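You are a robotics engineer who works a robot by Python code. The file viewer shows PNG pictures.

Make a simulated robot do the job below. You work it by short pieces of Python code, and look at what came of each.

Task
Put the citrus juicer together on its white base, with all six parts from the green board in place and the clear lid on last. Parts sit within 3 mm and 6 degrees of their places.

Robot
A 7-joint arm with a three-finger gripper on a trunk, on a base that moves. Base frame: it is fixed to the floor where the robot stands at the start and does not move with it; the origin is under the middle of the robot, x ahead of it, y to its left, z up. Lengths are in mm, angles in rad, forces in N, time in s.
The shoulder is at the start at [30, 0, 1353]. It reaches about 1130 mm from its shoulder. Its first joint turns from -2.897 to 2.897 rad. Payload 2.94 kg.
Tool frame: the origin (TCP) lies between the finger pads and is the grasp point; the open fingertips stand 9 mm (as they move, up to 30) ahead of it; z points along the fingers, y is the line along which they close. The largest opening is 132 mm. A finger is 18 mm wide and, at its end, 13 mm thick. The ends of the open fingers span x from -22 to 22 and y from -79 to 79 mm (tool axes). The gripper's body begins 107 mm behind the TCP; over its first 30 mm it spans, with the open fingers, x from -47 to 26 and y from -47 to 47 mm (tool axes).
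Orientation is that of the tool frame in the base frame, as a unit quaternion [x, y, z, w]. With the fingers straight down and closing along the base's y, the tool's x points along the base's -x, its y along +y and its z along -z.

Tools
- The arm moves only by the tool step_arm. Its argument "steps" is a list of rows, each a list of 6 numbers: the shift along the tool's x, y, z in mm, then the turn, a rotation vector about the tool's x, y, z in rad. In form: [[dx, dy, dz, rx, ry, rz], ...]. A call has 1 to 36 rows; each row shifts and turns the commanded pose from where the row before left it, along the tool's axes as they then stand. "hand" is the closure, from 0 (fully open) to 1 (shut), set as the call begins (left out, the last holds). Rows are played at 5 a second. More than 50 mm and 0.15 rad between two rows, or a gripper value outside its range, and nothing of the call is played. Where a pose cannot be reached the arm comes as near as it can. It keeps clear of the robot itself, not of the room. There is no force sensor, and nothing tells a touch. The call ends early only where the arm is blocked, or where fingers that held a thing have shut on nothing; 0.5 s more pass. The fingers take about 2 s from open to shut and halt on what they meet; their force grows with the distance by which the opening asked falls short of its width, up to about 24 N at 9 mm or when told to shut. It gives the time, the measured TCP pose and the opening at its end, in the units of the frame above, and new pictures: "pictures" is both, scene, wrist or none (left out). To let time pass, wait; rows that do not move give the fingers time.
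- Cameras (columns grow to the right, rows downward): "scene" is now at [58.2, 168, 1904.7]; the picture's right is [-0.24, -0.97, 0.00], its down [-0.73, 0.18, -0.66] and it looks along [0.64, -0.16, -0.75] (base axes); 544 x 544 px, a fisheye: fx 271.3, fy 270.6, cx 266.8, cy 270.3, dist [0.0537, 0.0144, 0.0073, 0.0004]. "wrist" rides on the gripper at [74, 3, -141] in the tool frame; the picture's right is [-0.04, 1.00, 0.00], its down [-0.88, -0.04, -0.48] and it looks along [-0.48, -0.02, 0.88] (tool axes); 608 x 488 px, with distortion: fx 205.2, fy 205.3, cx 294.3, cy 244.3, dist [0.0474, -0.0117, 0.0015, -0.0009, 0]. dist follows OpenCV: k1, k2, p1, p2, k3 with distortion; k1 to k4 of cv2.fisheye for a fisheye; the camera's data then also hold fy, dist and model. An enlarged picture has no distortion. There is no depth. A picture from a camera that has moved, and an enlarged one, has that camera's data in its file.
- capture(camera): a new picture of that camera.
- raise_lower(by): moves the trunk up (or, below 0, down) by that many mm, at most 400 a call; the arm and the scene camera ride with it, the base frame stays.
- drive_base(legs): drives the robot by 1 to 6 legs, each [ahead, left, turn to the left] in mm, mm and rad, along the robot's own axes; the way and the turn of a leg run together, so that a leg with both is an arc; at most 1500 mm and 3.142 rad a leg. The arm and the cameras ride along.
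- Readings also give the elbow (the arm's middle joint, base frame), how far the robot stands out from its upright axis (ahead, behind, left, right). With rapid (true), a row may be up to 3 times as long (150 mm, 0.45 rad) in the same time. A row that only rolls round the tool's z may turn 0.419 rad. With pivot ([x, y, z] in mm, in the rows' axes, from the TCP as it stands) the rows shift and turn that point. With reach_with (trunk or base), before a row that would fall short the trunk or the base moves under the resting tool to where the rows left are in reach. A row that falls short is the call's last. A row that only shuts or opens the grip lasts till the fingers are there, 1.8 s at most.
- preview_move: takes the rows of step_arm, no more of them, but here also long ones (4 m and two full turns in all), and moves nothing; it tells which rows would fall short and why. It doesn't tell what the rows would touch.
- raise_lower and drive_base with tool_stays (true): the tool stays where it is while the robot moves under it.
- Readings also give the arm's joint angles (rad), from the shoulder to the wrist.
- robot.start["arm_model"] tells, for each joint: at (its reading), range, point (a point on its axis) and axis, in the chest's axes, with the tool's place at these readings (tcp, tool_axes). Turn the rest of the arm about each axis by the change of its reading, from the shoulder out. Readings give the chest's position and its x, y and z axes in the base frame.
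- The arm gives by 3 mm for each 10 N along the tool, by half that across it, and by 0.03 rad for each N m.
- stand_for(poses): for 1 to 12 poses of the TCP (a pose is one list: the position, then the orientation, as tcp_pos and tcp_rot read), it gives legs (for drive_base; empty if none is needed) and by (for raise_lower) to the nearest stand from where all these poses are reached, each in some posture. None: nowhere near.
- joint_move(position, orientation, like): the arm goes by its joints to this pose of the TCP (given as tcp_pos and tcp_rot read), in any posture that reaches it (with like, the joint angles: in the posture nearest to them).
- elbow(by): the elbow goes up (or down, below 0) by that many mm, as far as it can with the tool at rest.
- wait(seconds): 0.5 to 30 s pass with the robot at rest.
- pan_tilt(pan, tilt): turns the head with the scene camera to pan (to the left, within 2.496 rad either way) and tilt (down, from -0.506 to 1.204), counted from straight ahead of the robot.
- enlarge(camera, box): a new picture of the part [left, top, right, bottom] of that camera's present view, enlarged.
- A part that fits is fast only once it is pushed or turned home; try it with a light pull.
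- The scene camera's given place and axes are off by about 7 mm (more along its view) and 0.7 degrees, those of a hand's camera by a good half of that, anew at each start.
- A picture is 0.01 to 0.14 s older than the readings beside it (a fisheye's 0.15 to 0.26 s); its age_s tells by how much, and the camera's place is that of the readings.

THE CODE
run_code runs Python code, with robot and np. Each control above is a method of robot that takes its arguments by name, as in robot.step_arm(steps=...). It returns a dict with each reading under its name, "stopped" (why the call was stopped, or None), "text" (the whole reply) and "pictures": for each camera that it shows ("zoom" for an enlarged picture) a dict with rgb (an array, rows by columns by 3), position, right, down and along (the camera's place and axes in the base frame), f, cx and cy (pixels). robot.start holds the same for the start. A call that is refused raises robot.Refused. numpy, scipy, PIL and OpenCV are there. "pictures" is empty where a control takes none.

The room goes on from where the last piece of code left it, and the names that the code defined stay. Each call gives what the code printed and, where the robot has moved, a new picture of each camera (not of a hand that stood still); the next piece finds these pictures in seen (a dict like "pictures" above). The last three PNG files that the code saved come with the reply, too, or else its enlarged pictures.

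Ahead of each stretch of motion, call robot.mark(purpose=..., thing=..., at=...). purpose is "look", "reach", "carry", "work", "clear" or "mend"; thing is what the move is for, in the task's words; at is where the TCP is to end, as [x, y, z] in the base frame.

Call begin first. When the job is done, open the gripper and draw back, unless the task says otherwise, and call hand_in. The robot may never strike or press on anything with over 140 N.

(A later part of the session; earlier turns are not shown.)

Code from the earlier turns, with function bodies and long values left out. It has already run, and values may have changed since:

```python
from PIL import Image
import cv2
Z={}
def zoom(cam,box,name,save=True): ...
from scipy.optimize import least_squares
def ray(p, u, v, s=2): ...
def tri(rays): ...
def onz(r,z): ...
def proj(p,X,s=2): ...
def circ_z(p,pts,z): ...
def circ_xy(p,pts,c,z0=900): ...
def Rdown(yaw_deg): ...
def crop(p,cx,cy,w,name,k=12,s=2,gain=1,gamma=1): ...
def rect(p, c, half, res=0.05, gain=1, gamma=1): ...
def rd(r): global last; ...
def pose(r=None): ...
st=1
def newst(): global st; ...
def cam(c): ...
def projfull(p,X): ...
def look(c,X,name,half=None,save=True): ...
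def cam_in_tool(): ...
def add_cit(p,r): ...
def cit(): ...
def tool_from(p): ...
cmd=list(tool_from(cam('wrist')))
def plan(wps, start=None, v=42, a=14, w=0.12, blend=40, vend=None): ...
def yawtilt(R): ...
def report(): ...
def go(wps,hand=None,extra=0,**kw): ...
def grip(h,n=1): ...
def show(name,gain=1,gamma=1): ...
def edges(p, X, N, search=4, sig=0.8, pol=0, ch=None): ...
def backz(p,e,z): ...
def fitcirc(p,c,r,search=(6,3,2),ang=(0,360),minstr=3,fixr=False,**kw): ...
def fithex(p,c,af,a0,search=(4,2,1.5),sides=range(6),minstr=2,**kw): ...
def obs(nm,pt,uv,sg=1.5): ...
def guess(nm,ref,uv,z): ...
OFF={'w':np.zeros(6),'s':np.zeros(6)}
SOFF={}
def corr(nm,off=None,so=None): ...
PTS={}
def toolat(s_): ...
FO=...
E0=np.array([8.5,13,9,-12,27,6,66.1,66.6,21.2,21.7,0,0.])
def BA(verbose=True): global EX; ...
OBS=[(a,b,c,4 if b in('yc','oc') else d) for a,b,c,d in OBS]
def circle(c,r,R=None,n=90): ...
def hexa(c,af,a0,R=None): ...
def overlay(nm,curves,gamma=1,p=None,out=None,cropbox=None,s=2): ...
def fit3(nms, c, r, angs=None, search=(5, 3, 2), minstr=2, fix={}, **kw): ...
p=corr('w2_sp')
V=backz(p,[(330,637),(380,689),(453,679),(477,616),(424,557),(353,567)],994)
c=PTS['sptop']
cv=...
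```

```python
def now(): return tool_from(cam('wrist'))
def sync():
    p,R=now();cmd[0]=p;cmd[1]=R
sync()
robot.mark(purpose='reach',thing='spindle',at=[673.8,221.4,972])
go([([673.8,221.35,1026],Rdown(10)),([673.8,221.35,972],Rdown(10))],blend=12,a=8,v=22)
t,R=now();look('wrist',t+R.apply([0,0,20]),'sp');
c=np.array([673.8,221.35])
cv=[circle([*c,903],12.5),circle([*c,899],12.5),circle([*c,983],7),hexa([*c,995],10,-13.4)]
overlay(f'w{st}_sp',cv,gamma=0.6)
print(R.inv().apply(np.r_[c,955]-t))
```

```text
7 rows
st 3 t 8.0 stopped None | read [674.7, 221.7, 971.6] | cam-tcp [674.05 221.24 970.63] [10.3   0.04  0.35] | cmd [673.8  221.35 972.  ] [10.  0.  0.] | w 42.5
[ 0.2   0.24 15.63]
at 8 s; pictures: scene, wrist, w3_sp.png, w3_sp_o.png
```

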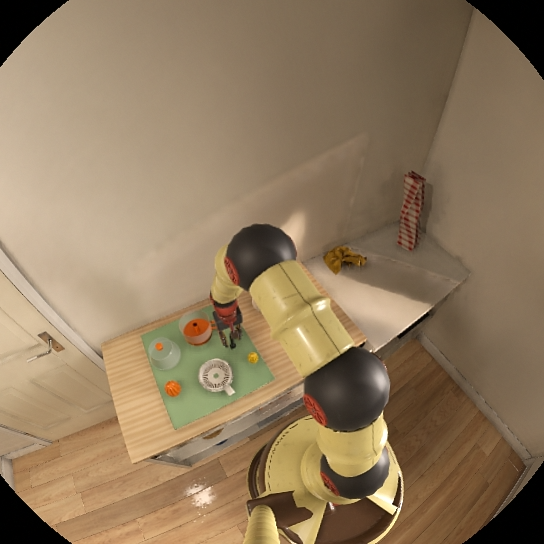

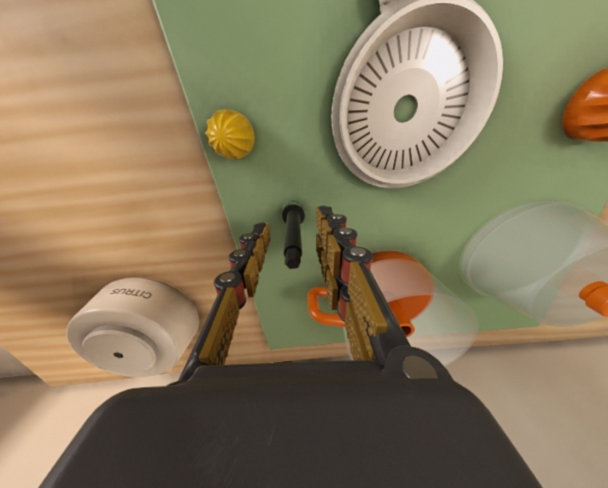

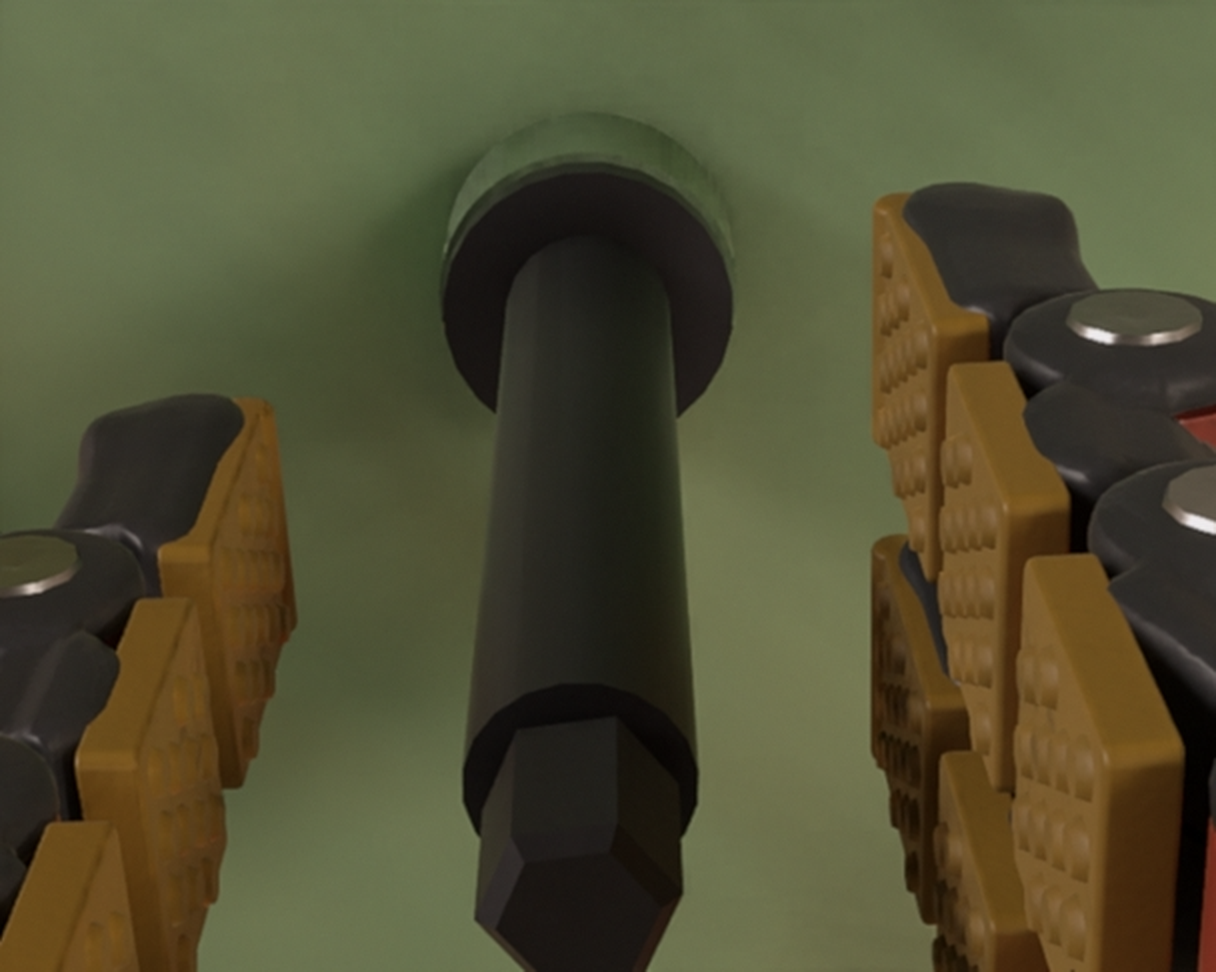

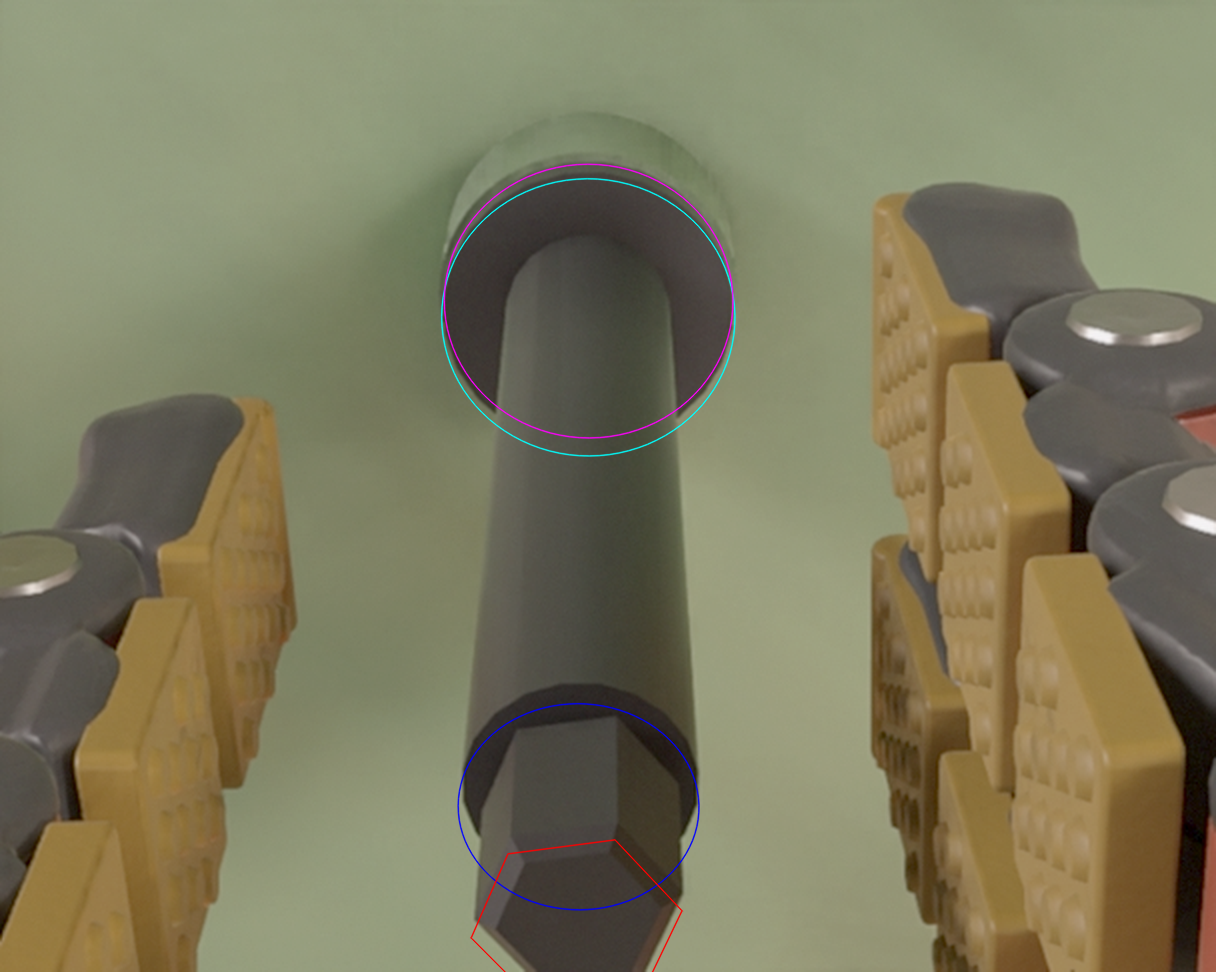

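```python
def addmarks(which=('hole','str','tube'),c='wrist'):
    for w in which:
        look(c,PTS[w],'m'+w,save=False);nm=f'{c[0]}{st}_m{w}';p=corr(nm)
        if w=='hole': f=fithex(p,PTS[w],11.05,-3.4,search=(7,3,1.5))
        elif w=='str': f=fitcirc(p,PTS[w],10.5,search=(7,3,2))
        else: f=fitcirc(p,PTS[w],8.1,search=(4,2))
        print(nm,f,f[0]-PTS[w]);obs(nm,w,proj(p,f[0])[0],1)
addmarks(('hole','str'));addmarks(('str','tube'),'scene')
t,R=now();look('wrist',t+R.apply([0,0,-20]),'top',save=False);look('wrist',[606,154,900],'yc',save=False)
look('wrist',[560,305,890],'strall',half=130,save=False);look('wrist',[871,27,920],'baseall',half=75,save=False);look('wrist',[698,505,915],'lid',half=90,save=False)
for nm in ['w3_sp','w2_sp','w1_jug','w_sp']:
    p=corr(nm);d=p['position']-np.array([673.8,221.35,983]);a0=np.degrees(np.arctan2(d[1],d[0]))
    f=fitcirc(p,[672.8 if nm=='w3_sp' else 673.5,221.35,983],6.9,search=(5,3,2),ang=(a0-85,a0+85),minstr=0.7);print(nm,f);obs(nm,'shoulder',proj(p,f[0])[0],2)
BA()
show('w3_top',gamma=0.5)
```

```text
w3_mhole (array([869.74,  26.71, 945.66]), 10.96, -4.03, 0.018) [-1.52 -0.17  0.  ]
w3_mstr (array([565.18, 307.44, 890.1 ]), 10.35, 0.01, 120) [-0.   -1.03  0.  ]
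s3_mstr (array([564.76, 308.27, 890.1 ]), 10.37, 0.05, 120) [-0.43 -0.2   0.  ]
s3_mtube (array([769.27, 356.19, 957.2 ]), 8.1, 0.03, 120) [-0.4  -0.11  0.  ]
w3_sp (array([672.37, 221.27, 983.  ]), 6.88, 0.02, 117)
w2_sp (array([673.42, 221.38, 983.  ]), 6.96, 0.02, 120)
w1_jug (array([673.53, 221.14, 983.  ]), 6.97, 0.03, 116)
w_sp (array([673.26, 221.14, 983.  ]), 6.88, 0.05, 120)
wrist [ 1.72 -4.53 -2.48  2.09  0.74  2.55] +- [0.2  0.47 1.15 1.64 0.77 0.74]
scene [ 0.87  6.83 11.45 14.64  8.02 -9.45] +- [2.06 1.77 1.25 1.78 1.88 0.93] cost 60.629175415483544
fingers [  8.79  13.02   8.61 -15.57  29.33   5.53  66.08  67.3   21.31  22.91  -0.02   0.  ]
[-0.49 -0.4  -0.33 -1.46  1.04 -3.78 -0.71  5.32  0.19  2.8   1.03 -1.68  1.09 -4.24  2.29  8.7  -1.91  5.09  0.42 -4.13 -3.79 -2.84 -1.37 -1.29
 -1.04 -2.31  0.07  2.45 -0.46 -6.04  0.06  3.17 -0.13 -2.18  0.34  4.37 -0.7  -1.4   5.35 -3.52 -4.74  7.03 -2.19 -1.66  2.79 -0.21]
('s', 0) [-0.05 -0.01 -0.01  0.   -0.13 -0.05]
('s', 1) [ 0.   -0.06  0.03  0.05  0.13 -0.13]
('s', 2) [ 0.09  0.14 -0.03 -0.15  0.1   0.07]
('s', 3) [-0.03 -0.05  0.02  0.14 -0.07  0.08]
('w', 0) [ 0.03  0.23 -0.1  -0.71  0.16 -0.18]
('w', 1) [-0.07 -0.07  0.09  0.28 -0.18  0.02]
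('w', 2) [-0.05 -0.23  0.33  0.21 -0.46  0.3 ]
('w', 3) [ 0.16  0.36 -0.28  0.04  0.66 -0.19]
bcorner [506.95  89.44 882.72] [('s_sp', [0.5, 0.9]), ('w_sp', [0.3, 1.0])]
c0_0 [ 446.66 -178.19 1259.39] [('s_hand', [-0.5, -1.4]), ('w_fingers', [-0.1, -0.6])]
c0_1 [ 446.46 -177.89 1285.15] [('s_hand', [-0.0, -0.2]), ('w_fingers', [-0.0, -0.1])]
c0_2 [ 446.4  -177.01 1310.62] [('s_hand', [0.1, 1.1]), ('w_fingers', [-0.0, 0.3])]
c2_0 [ 655.65  267.04 1037.25] [('s2_hand', [2.6, 1.8]), ('w2_fing', [0.4, 0.6])]
c2_1 [ 655.48  267.62 1063.79] [('s2_hand', [1.1, 1.4]), ('w2_fing', [0.6, 1.5])]
c2_2 [ 655.21  268.31 1090.16] [('s2_hand', [0.5, 1.6]), ('w2_jug', [0.0, 0.3])]
ccorner [1093.61 -194.57  876.72] [('s_base', [-0.2, 0.5]), ('w_fingers', [-0.8, 1.7])]
hole [871.29  26.6  945.67] [('s_base', [0.1, -0.1]), ('s1_base', [0.4, 0.0]), ('w_base', [0.1, 0.3]), ('w2_base', [-0.2, -0.4]), ('w3_mhole', [0.5, 0.3])]
oc [539.93 479.79 943.48] [('s_lid', [1.4, 1.2]), ('w2_oc', [0.3, 0.5])]
shoulder [673.78 221.68 982.07] [('w3_sp', [-3.1, 0.6]), ('w2_sp', [5.3, -0.3]), ('w1_jug', [0.4, -1.0]), ('w_sp', [-0.2, -0.5])]
sptop [673.86 221.3  995.6 ] [('s_sp', [-0.8, -1.6]), ('s1_sp', [-0.3, -0.1]), ('s2_hand', [-1.3, -1.7]), ('w_sp', [0.4, 2.7]), ('w1_jug', [-1.4, 0.7]), ('w2_sp', [0.1, -2.3])]
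str [565.36 308.31 889.7 ] [('s_str', [-0.0, 0.2]), ('s1_sp', [-0.3, 0.1]), ('w_sp', [-0.9, -0.6]), ('w1_str', [0.8, 0.1]), ('w2_str', [-1.0, 0.3]), ('w3_mstr', [0.5, -0.2]), ('s3_mstr', [-0.2, -0.2])]
t2_0 [ 675.89  202.69 1046.04] [('s2_hand', [-0.3, 1.2]), ('w2_fing', [-0.2, 0.3])]
tube [769.88 356.14 956.77] [('s_jug', [0.1, 0.1]), ('s1_sp', [0.2, 0.1]), ('s2_hand', [-0.3, -1.0]), ('w_jug', [0.4, -0.5]), ('w1_jug', [-0.2, -0.2]), ('s3_mtube', [0.1, 0.0])]
yc [606.21 154.13 927.27] [('s_sp', [-2.1, 4.7]), ('s1_sp', [-2.6, 2.7]), ('s2_hand', [-1.8, 0.6]), ('w_sp', [-1.1, 7.3]), ('w2_yc', [-2.0, 0.0])]
at 8 s; pictures: w3_top_v.png
```

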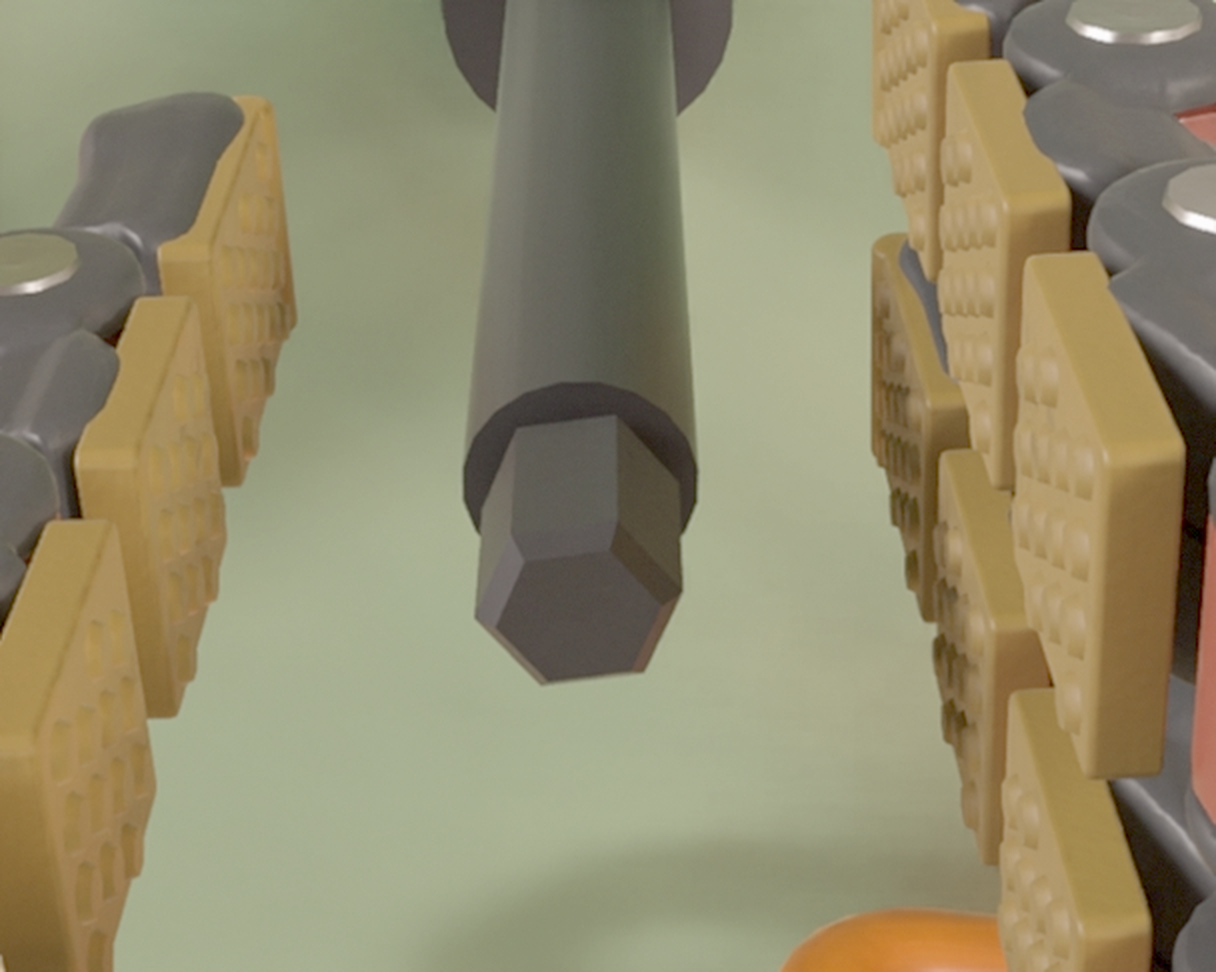

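```python
grip(1.0)
t,R=now();look('wrist',t+R.apply([0,0,15]),'sp');show(f'w{st}_sp',gamma=0.5)
look('scene',[674,221,940],'sp');
```

```text
st 4 t 9.2 stopped None | read [674.1, 221.9, 972.6] | cam-tcp [674.2  221.87 971.45] [10.23  0.09  0.34] | cmd [673.8  221.35 972.  ] [10.  0.  0.] | w 12.7
at 9 s; pictures: scene, wrist, w4_sp.png, w4_sp_v.png, s4_sp.png
```

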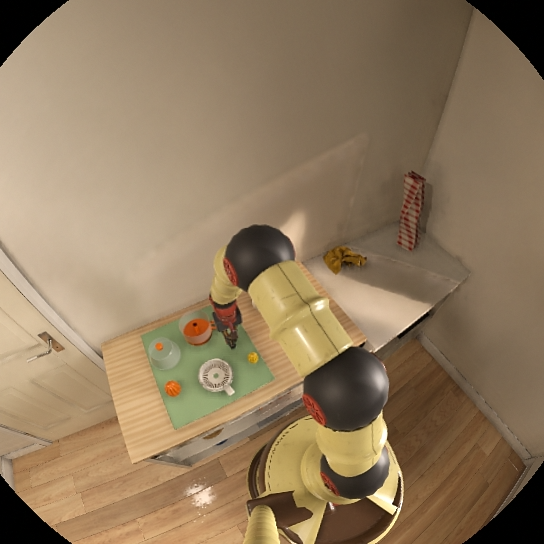

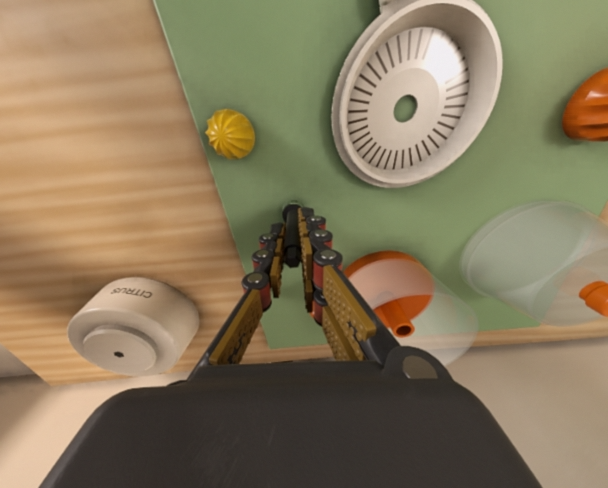

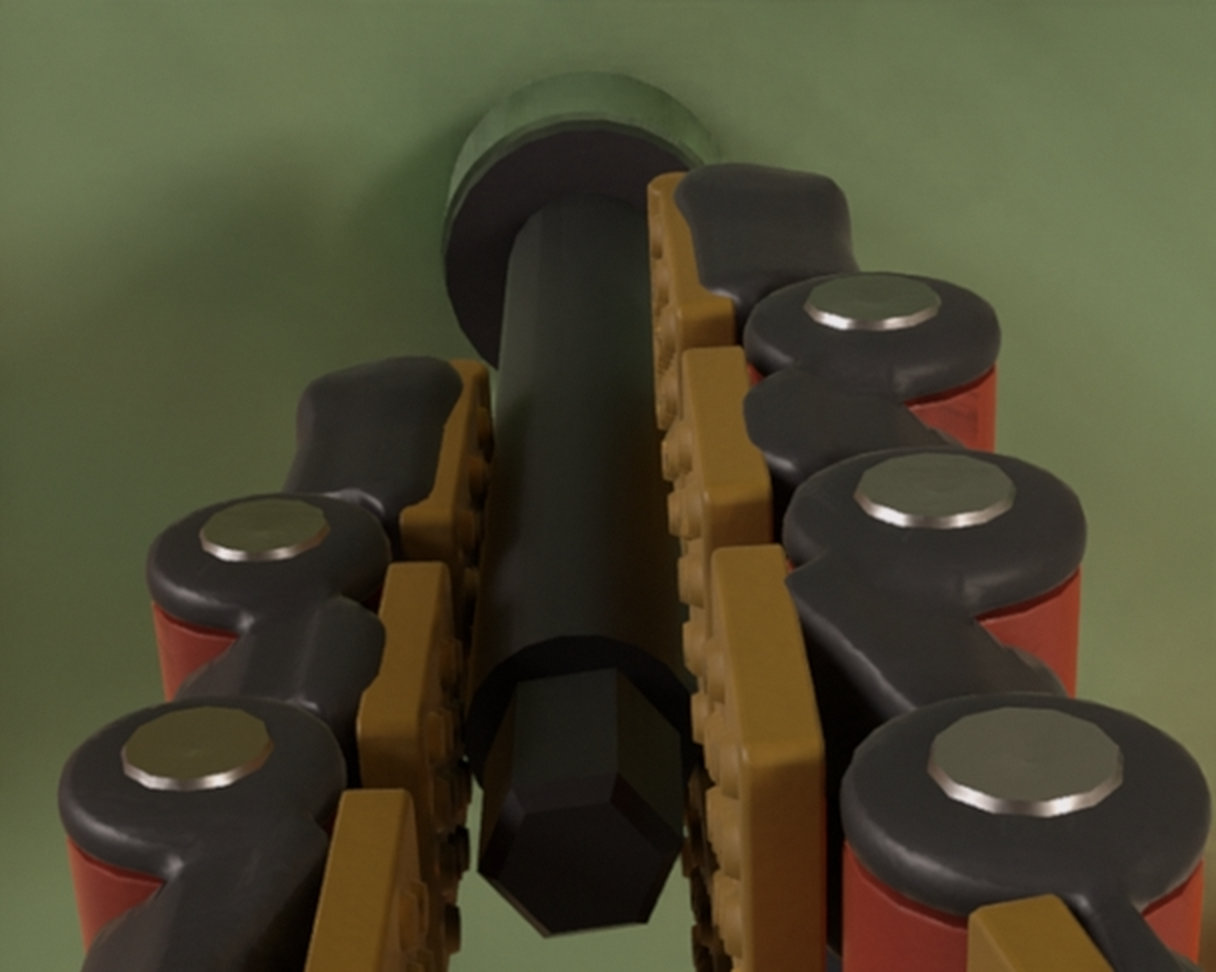

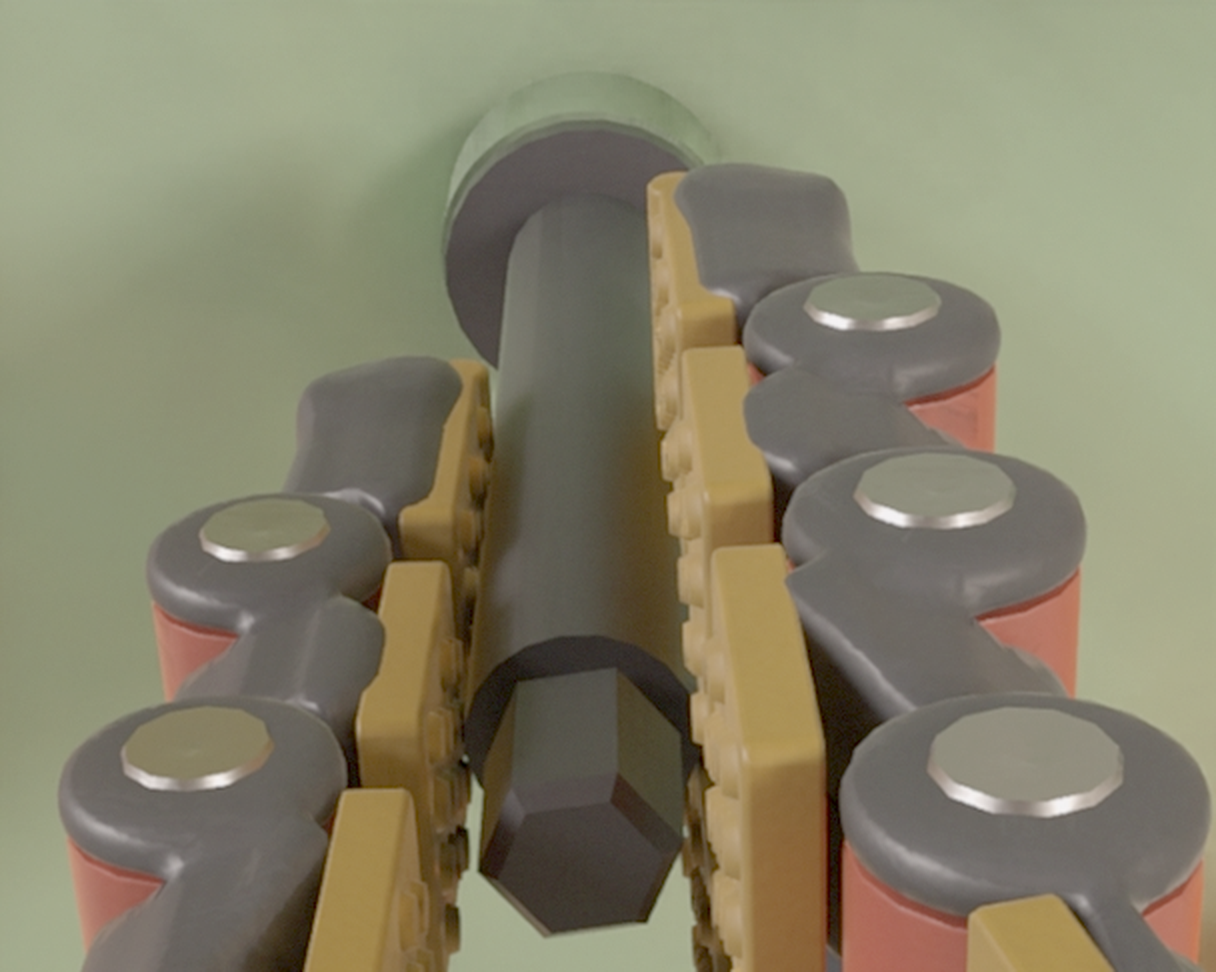

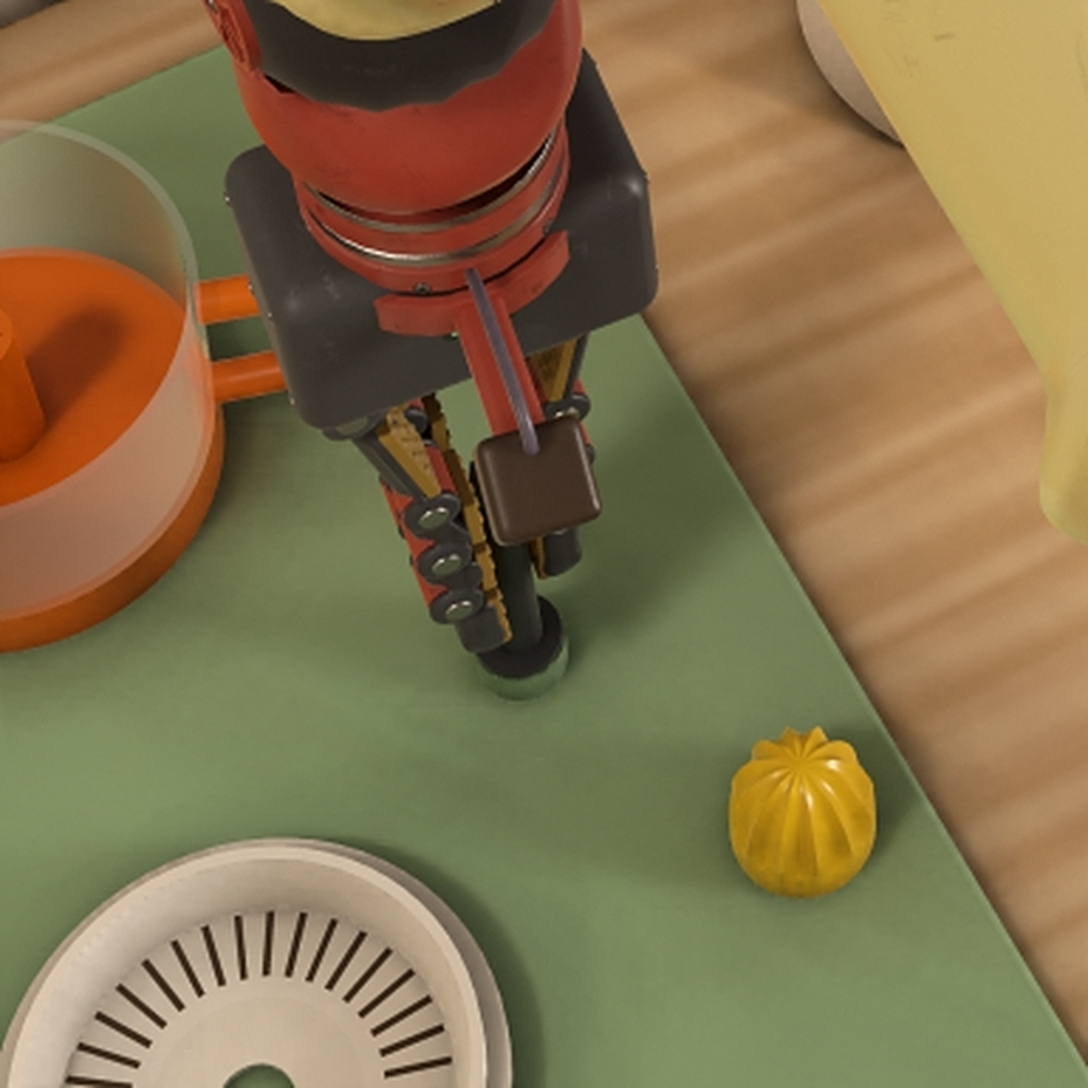

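```python
addmarks(('hole','str','tube'));look('wrist',[770,350,930],'jug',half=80,save=False)
H=PTS['hole'].copy()
robot.mark(purpose='carry',thing='spindle',at=[871.3,26.6,1018])
go([([673.8,221.35,1050],Rdown(10)),([H[0]-40,H[1]+40,1095],Rdown(19)),([H[0],H[1],1085],Rdown(20))],blend=45,a=9,v=36)
t,R=now();look('wrist',t+R.apply([0,0,35]),'sp',half=50);show(f'w{st}_sp',gamma=0.6)
look('scene',H+[0,0,30],'sp');
```

```text
w4_mhole (array([869.8 ,  25.97, 945.67]), 10.89, -6.66, 0.05) [-1.49 -0.63  0.  ]
w4_mstr (array([565.45, 308.72, 889.7 ]), 10.37, 0.01, 120) [0.08 0.41 0.  ]
w4_mtube (array([768.65, 355.81, 956.77]), 8.05, 0.01, 120) [-1.23 -0.32  0.  ]
14 rows
st 5 t 12.5 stopped None | read [873.9, 26.8, 1086.5] | cam-tcp [ 872.1    26.48 1085.66] [19.99  0.01  0.22] | cmd [ 871.29   26.6  1085.  ] [20.  0.  0.] | w 12.7
at 13 s; pictures: scene, wrist, w5_sp.png, w5_sp_v.png, s5_sp.png
```

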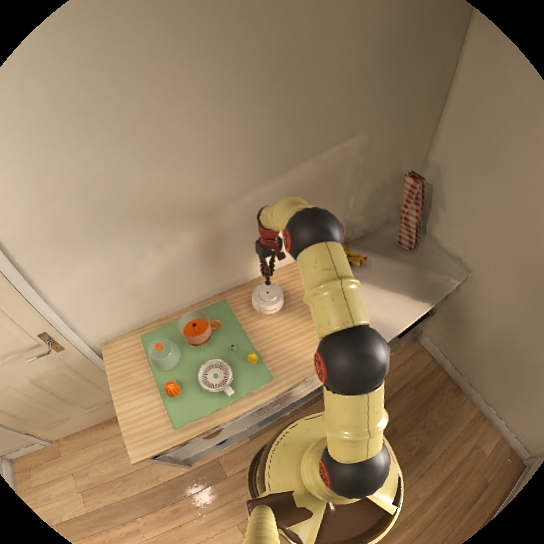

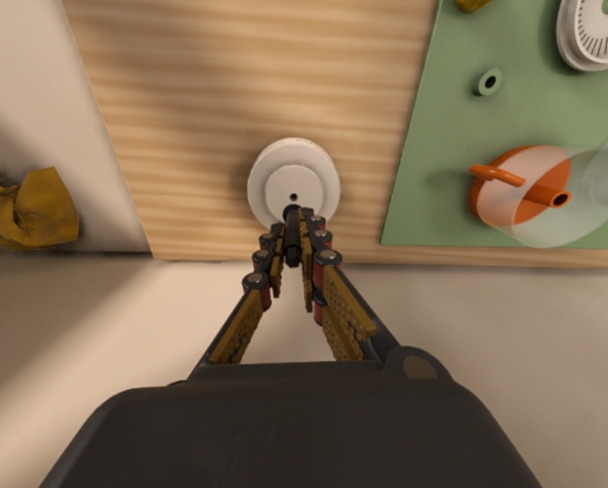

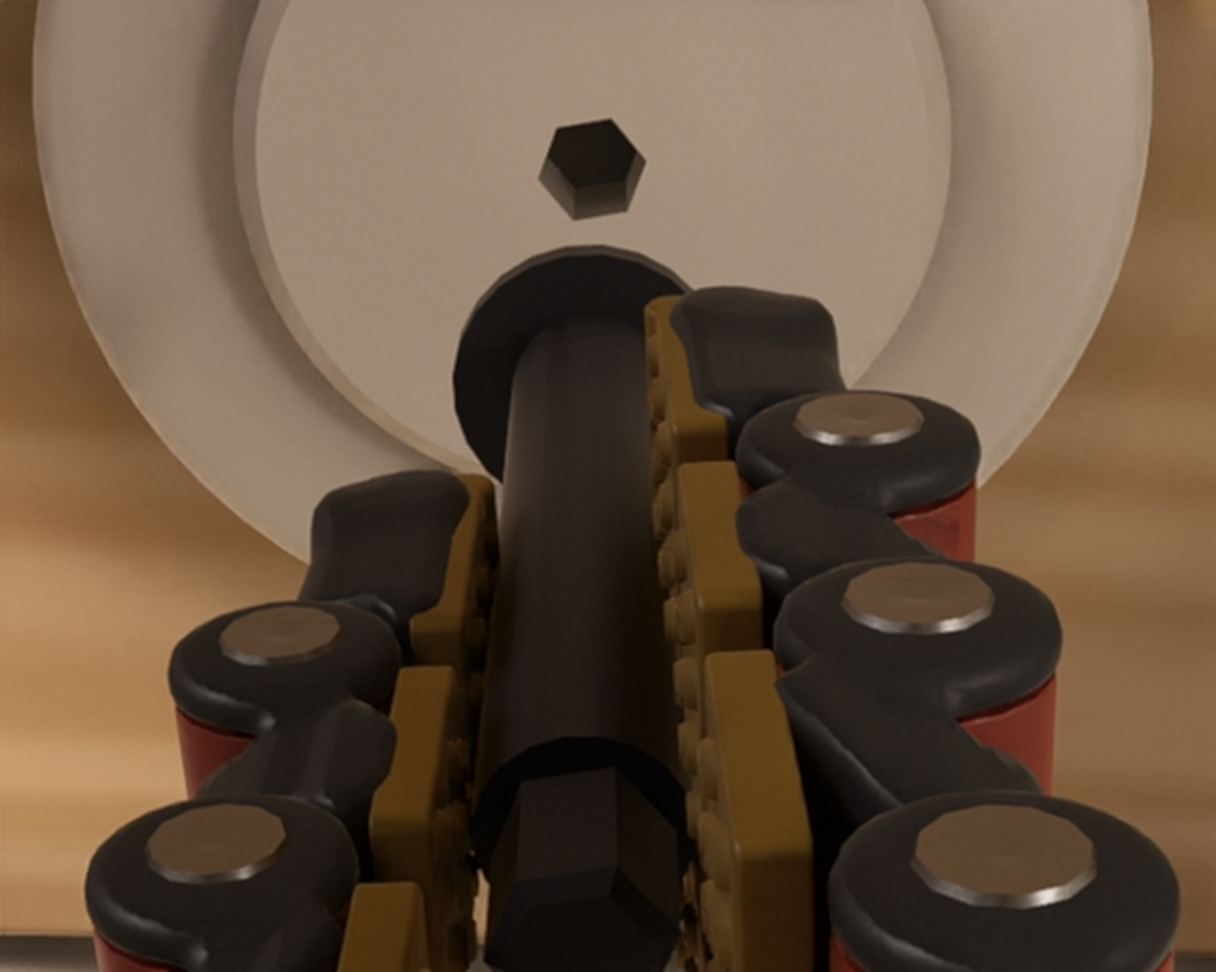

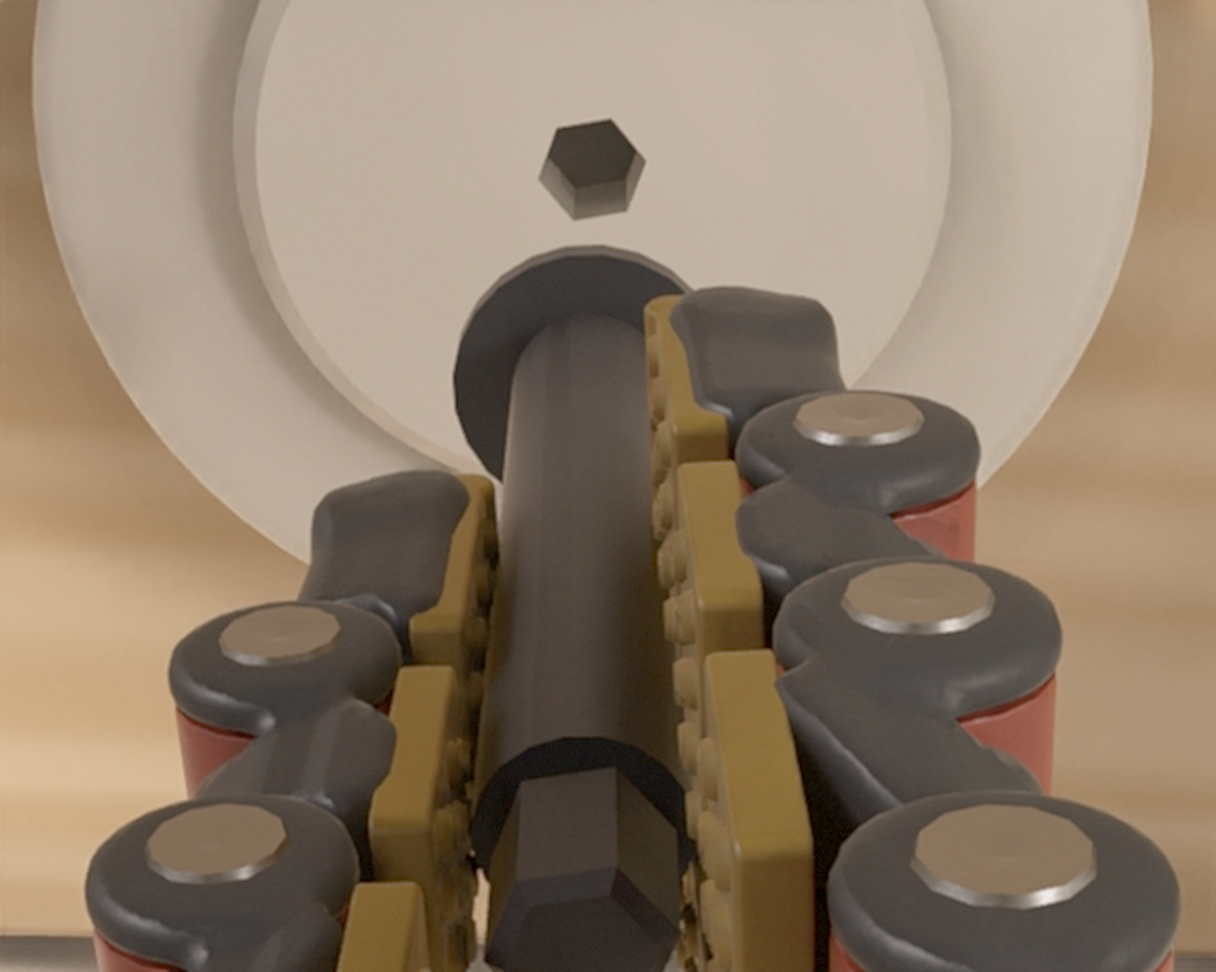

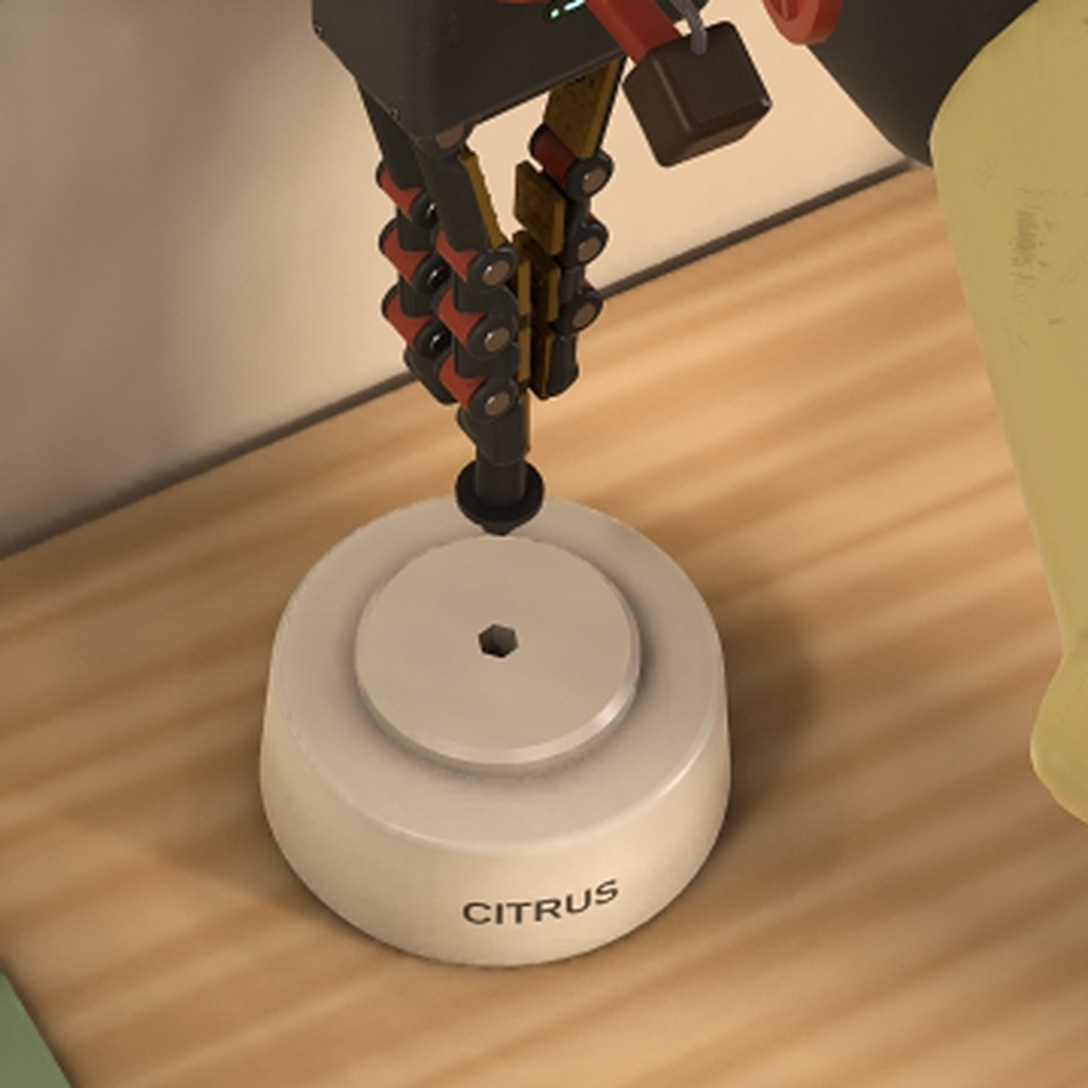

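```python
OBS=[o for o in OBS if o[0]!='w4_mhole']
p=corr('w4_mhole');f=fithex(p,[869.8,26,945.67],11.05,-3.4,search=(4,3,1.5));print(f);obs('w4_mhole','hole',proj(p,f[0])[0],1)
addmarks(('hole','tube'));addmarks(('hole','tube','str'),'scene')
look('wrist',[674,221,899],'holder');look('wrist',[770,340,930],'jug',half=85)
t,R=now();look('wrist',t+R.apply([0,0,-20]),'top',save=False);look('wrist',H,'base',half=50,save=False)
obs('s5_sp','c5_0',(497,403),2);obs('w5_sp','c5_0',(859,415),2);obs('s5_sp','c5_2',(495,270),2);obs('w5_sp','c5_2',(1006,851),2)
obs('s5_sp','t5_0',(584,313),2);obs('w5_sp','t5_0',(279,632),2);obs('s5_sp','t5_1',(589,246),2);obs('w5_sp','t5_1',(217,839),2)
BA(False)
H=PTS['hole'].copy()
def nearang(p,c,w=80,far=False):
    d=p['position']-np.array(c);a0=np.degrees(np.arctan2(d[1],d[0]))+(180 if far else 0);return (a0-w,a0+w)
p=corr('w5_sp');print('hole w',fithex(p,H,11,-3.4))
zc=t[2]-72.6
a=nearang(p,t);print(a)
for z in (zc-1,zc,zc+1):
    print('collar bottom w',fitcirc(p,[t[0],t[1],z],12.5,ang=(a[0]+55,a[1]),fixr=False,search=(8,3,2)),fitcirc(p,[t[0],t[1],z],12.4,ang=(a[0]+55,a[1]),fixr=True,search=(8,3,2)))
    q=corr('s5_sp');print('collar bottom s',fitcirc(q,[t[0],t[1],z],12.4,ang=nearang(q,t),fixr=True,search=(3,2)))
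for nm in ['w3_sp','w4_sp']:
    p=corr(nm);a=nearang(p,[673.8,221.4,0]);f=fitcirc(p,[673.8,221.4,899],12.4,ang=(a[0]+55,a[1]),fixr=True,search=(4,3,2));tt,RR=tool_from(Z[nm]);print(nm,f,RR.inv().apply(f[0]-tt))
show('w5_top',gamma=0.5)
```

```text
(array([869.73,  26.15, 945.67]), 10.86, -7.62, 0.028)
w5_mhole (array([870.59,  26.41, 945.67]), 10.95, -3.11, 0.013) [-0.7  -0.19  0.  ]
w5_mtube (array([769.83, 354.64, 956.77]), 8.06, 0.01, 120) [-0.04 -1.49  0.  ]
s5_mhole (array([871.04,  26.8 , 945.67]), 11.0, -2.18, 0.045) [-0.25  0.2   0.  ]
s5_mtube (array([769.91, 356.4 , 956.77]), 8.08, 0.04, 120) [0.04 0.27 0.  ]
s5_mstr (array([565.14, 308.38, 889.7 ]), 10.36, 0.05, 120) [-0.22  0.07  0.  ]
wrist [ 1.65 -3.77 -2.37  3.67  0.88  2.43] +- [0.2  0.44 1.13 1.36 0.72 0.67]
scene [ 0.05  4.67 10.67 12.63  8.67 -9.67] +- [1.84 1.52 1.2  1.44 1.68 0.79] cost 86.09721178662689
fingers [  8.76  12.98   8.65 -15.59  29.42   5.55  65.98  67.13  21.28  22.87  -0.02   0.  ]
bcorner [506.88  89.61 882.21] 
ccorner [1092.7  -194.47  876.58] 
hole [871.07  26.59 945.47] 
oc [540.18 480.73 943.01] 
shoulder [674.1  221.71 981.9 ] 
sptop [674.14 221.44 995.23] 
str [565.45 308.87 888.85] 
tube [770.1  356.73 955.9 ] 
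yc [606.26 154.23 926.88] 
hole w (array([871.17,  26.61, 945.47]), 10.98, -2.92, 0.012)
(np.float64(-243.86661926995015), np.float64(-83.86661926995015))
collar bottom w (array([ 871.97,   26.97, 1012.06]), 12.32, 0.03, 120) (array([ 872.04,   27.03, 1012.06]), 12.4, 0.03, 120)
collar bottom s (array([ 871.61,   27.1 , 1012.06]), 12.4, 0.05, 96)
collar bottom w (array([ 871.62,   26.87, 1013.06]), 12.26, 0.03, 120) (array([ 871.74,   26.98, 1013.06]), 12.4, 0.03, 120)
collar bottom s (array([ 870.85,   27.32, 1013.06]), 12.4, 0.05, 96)
collar bottom w (array([ 871.28,   26.77, 1014.06]), 12.2, 0.02, 120) (array([ 871.44,   26.92, 1014.06]), 12.4, 0.04, 120)
collar bottom s (array([ 872.47,   27.05, 1014.06]), 12.4, 0.14, 64)
w3_sp (array([674.19, 221.07, 899.  ]), 12.4, 0.13, 110) [ 0.15  0.29 72.09]
w4_sp (array([674.22, 221.42, 899.  ]), 12.4, 0.13, 113) [ 0.27  0.03 72.62]
at 13 s; pictures: w5_holder.png, w5_jug.png, w5_top_v.png
```

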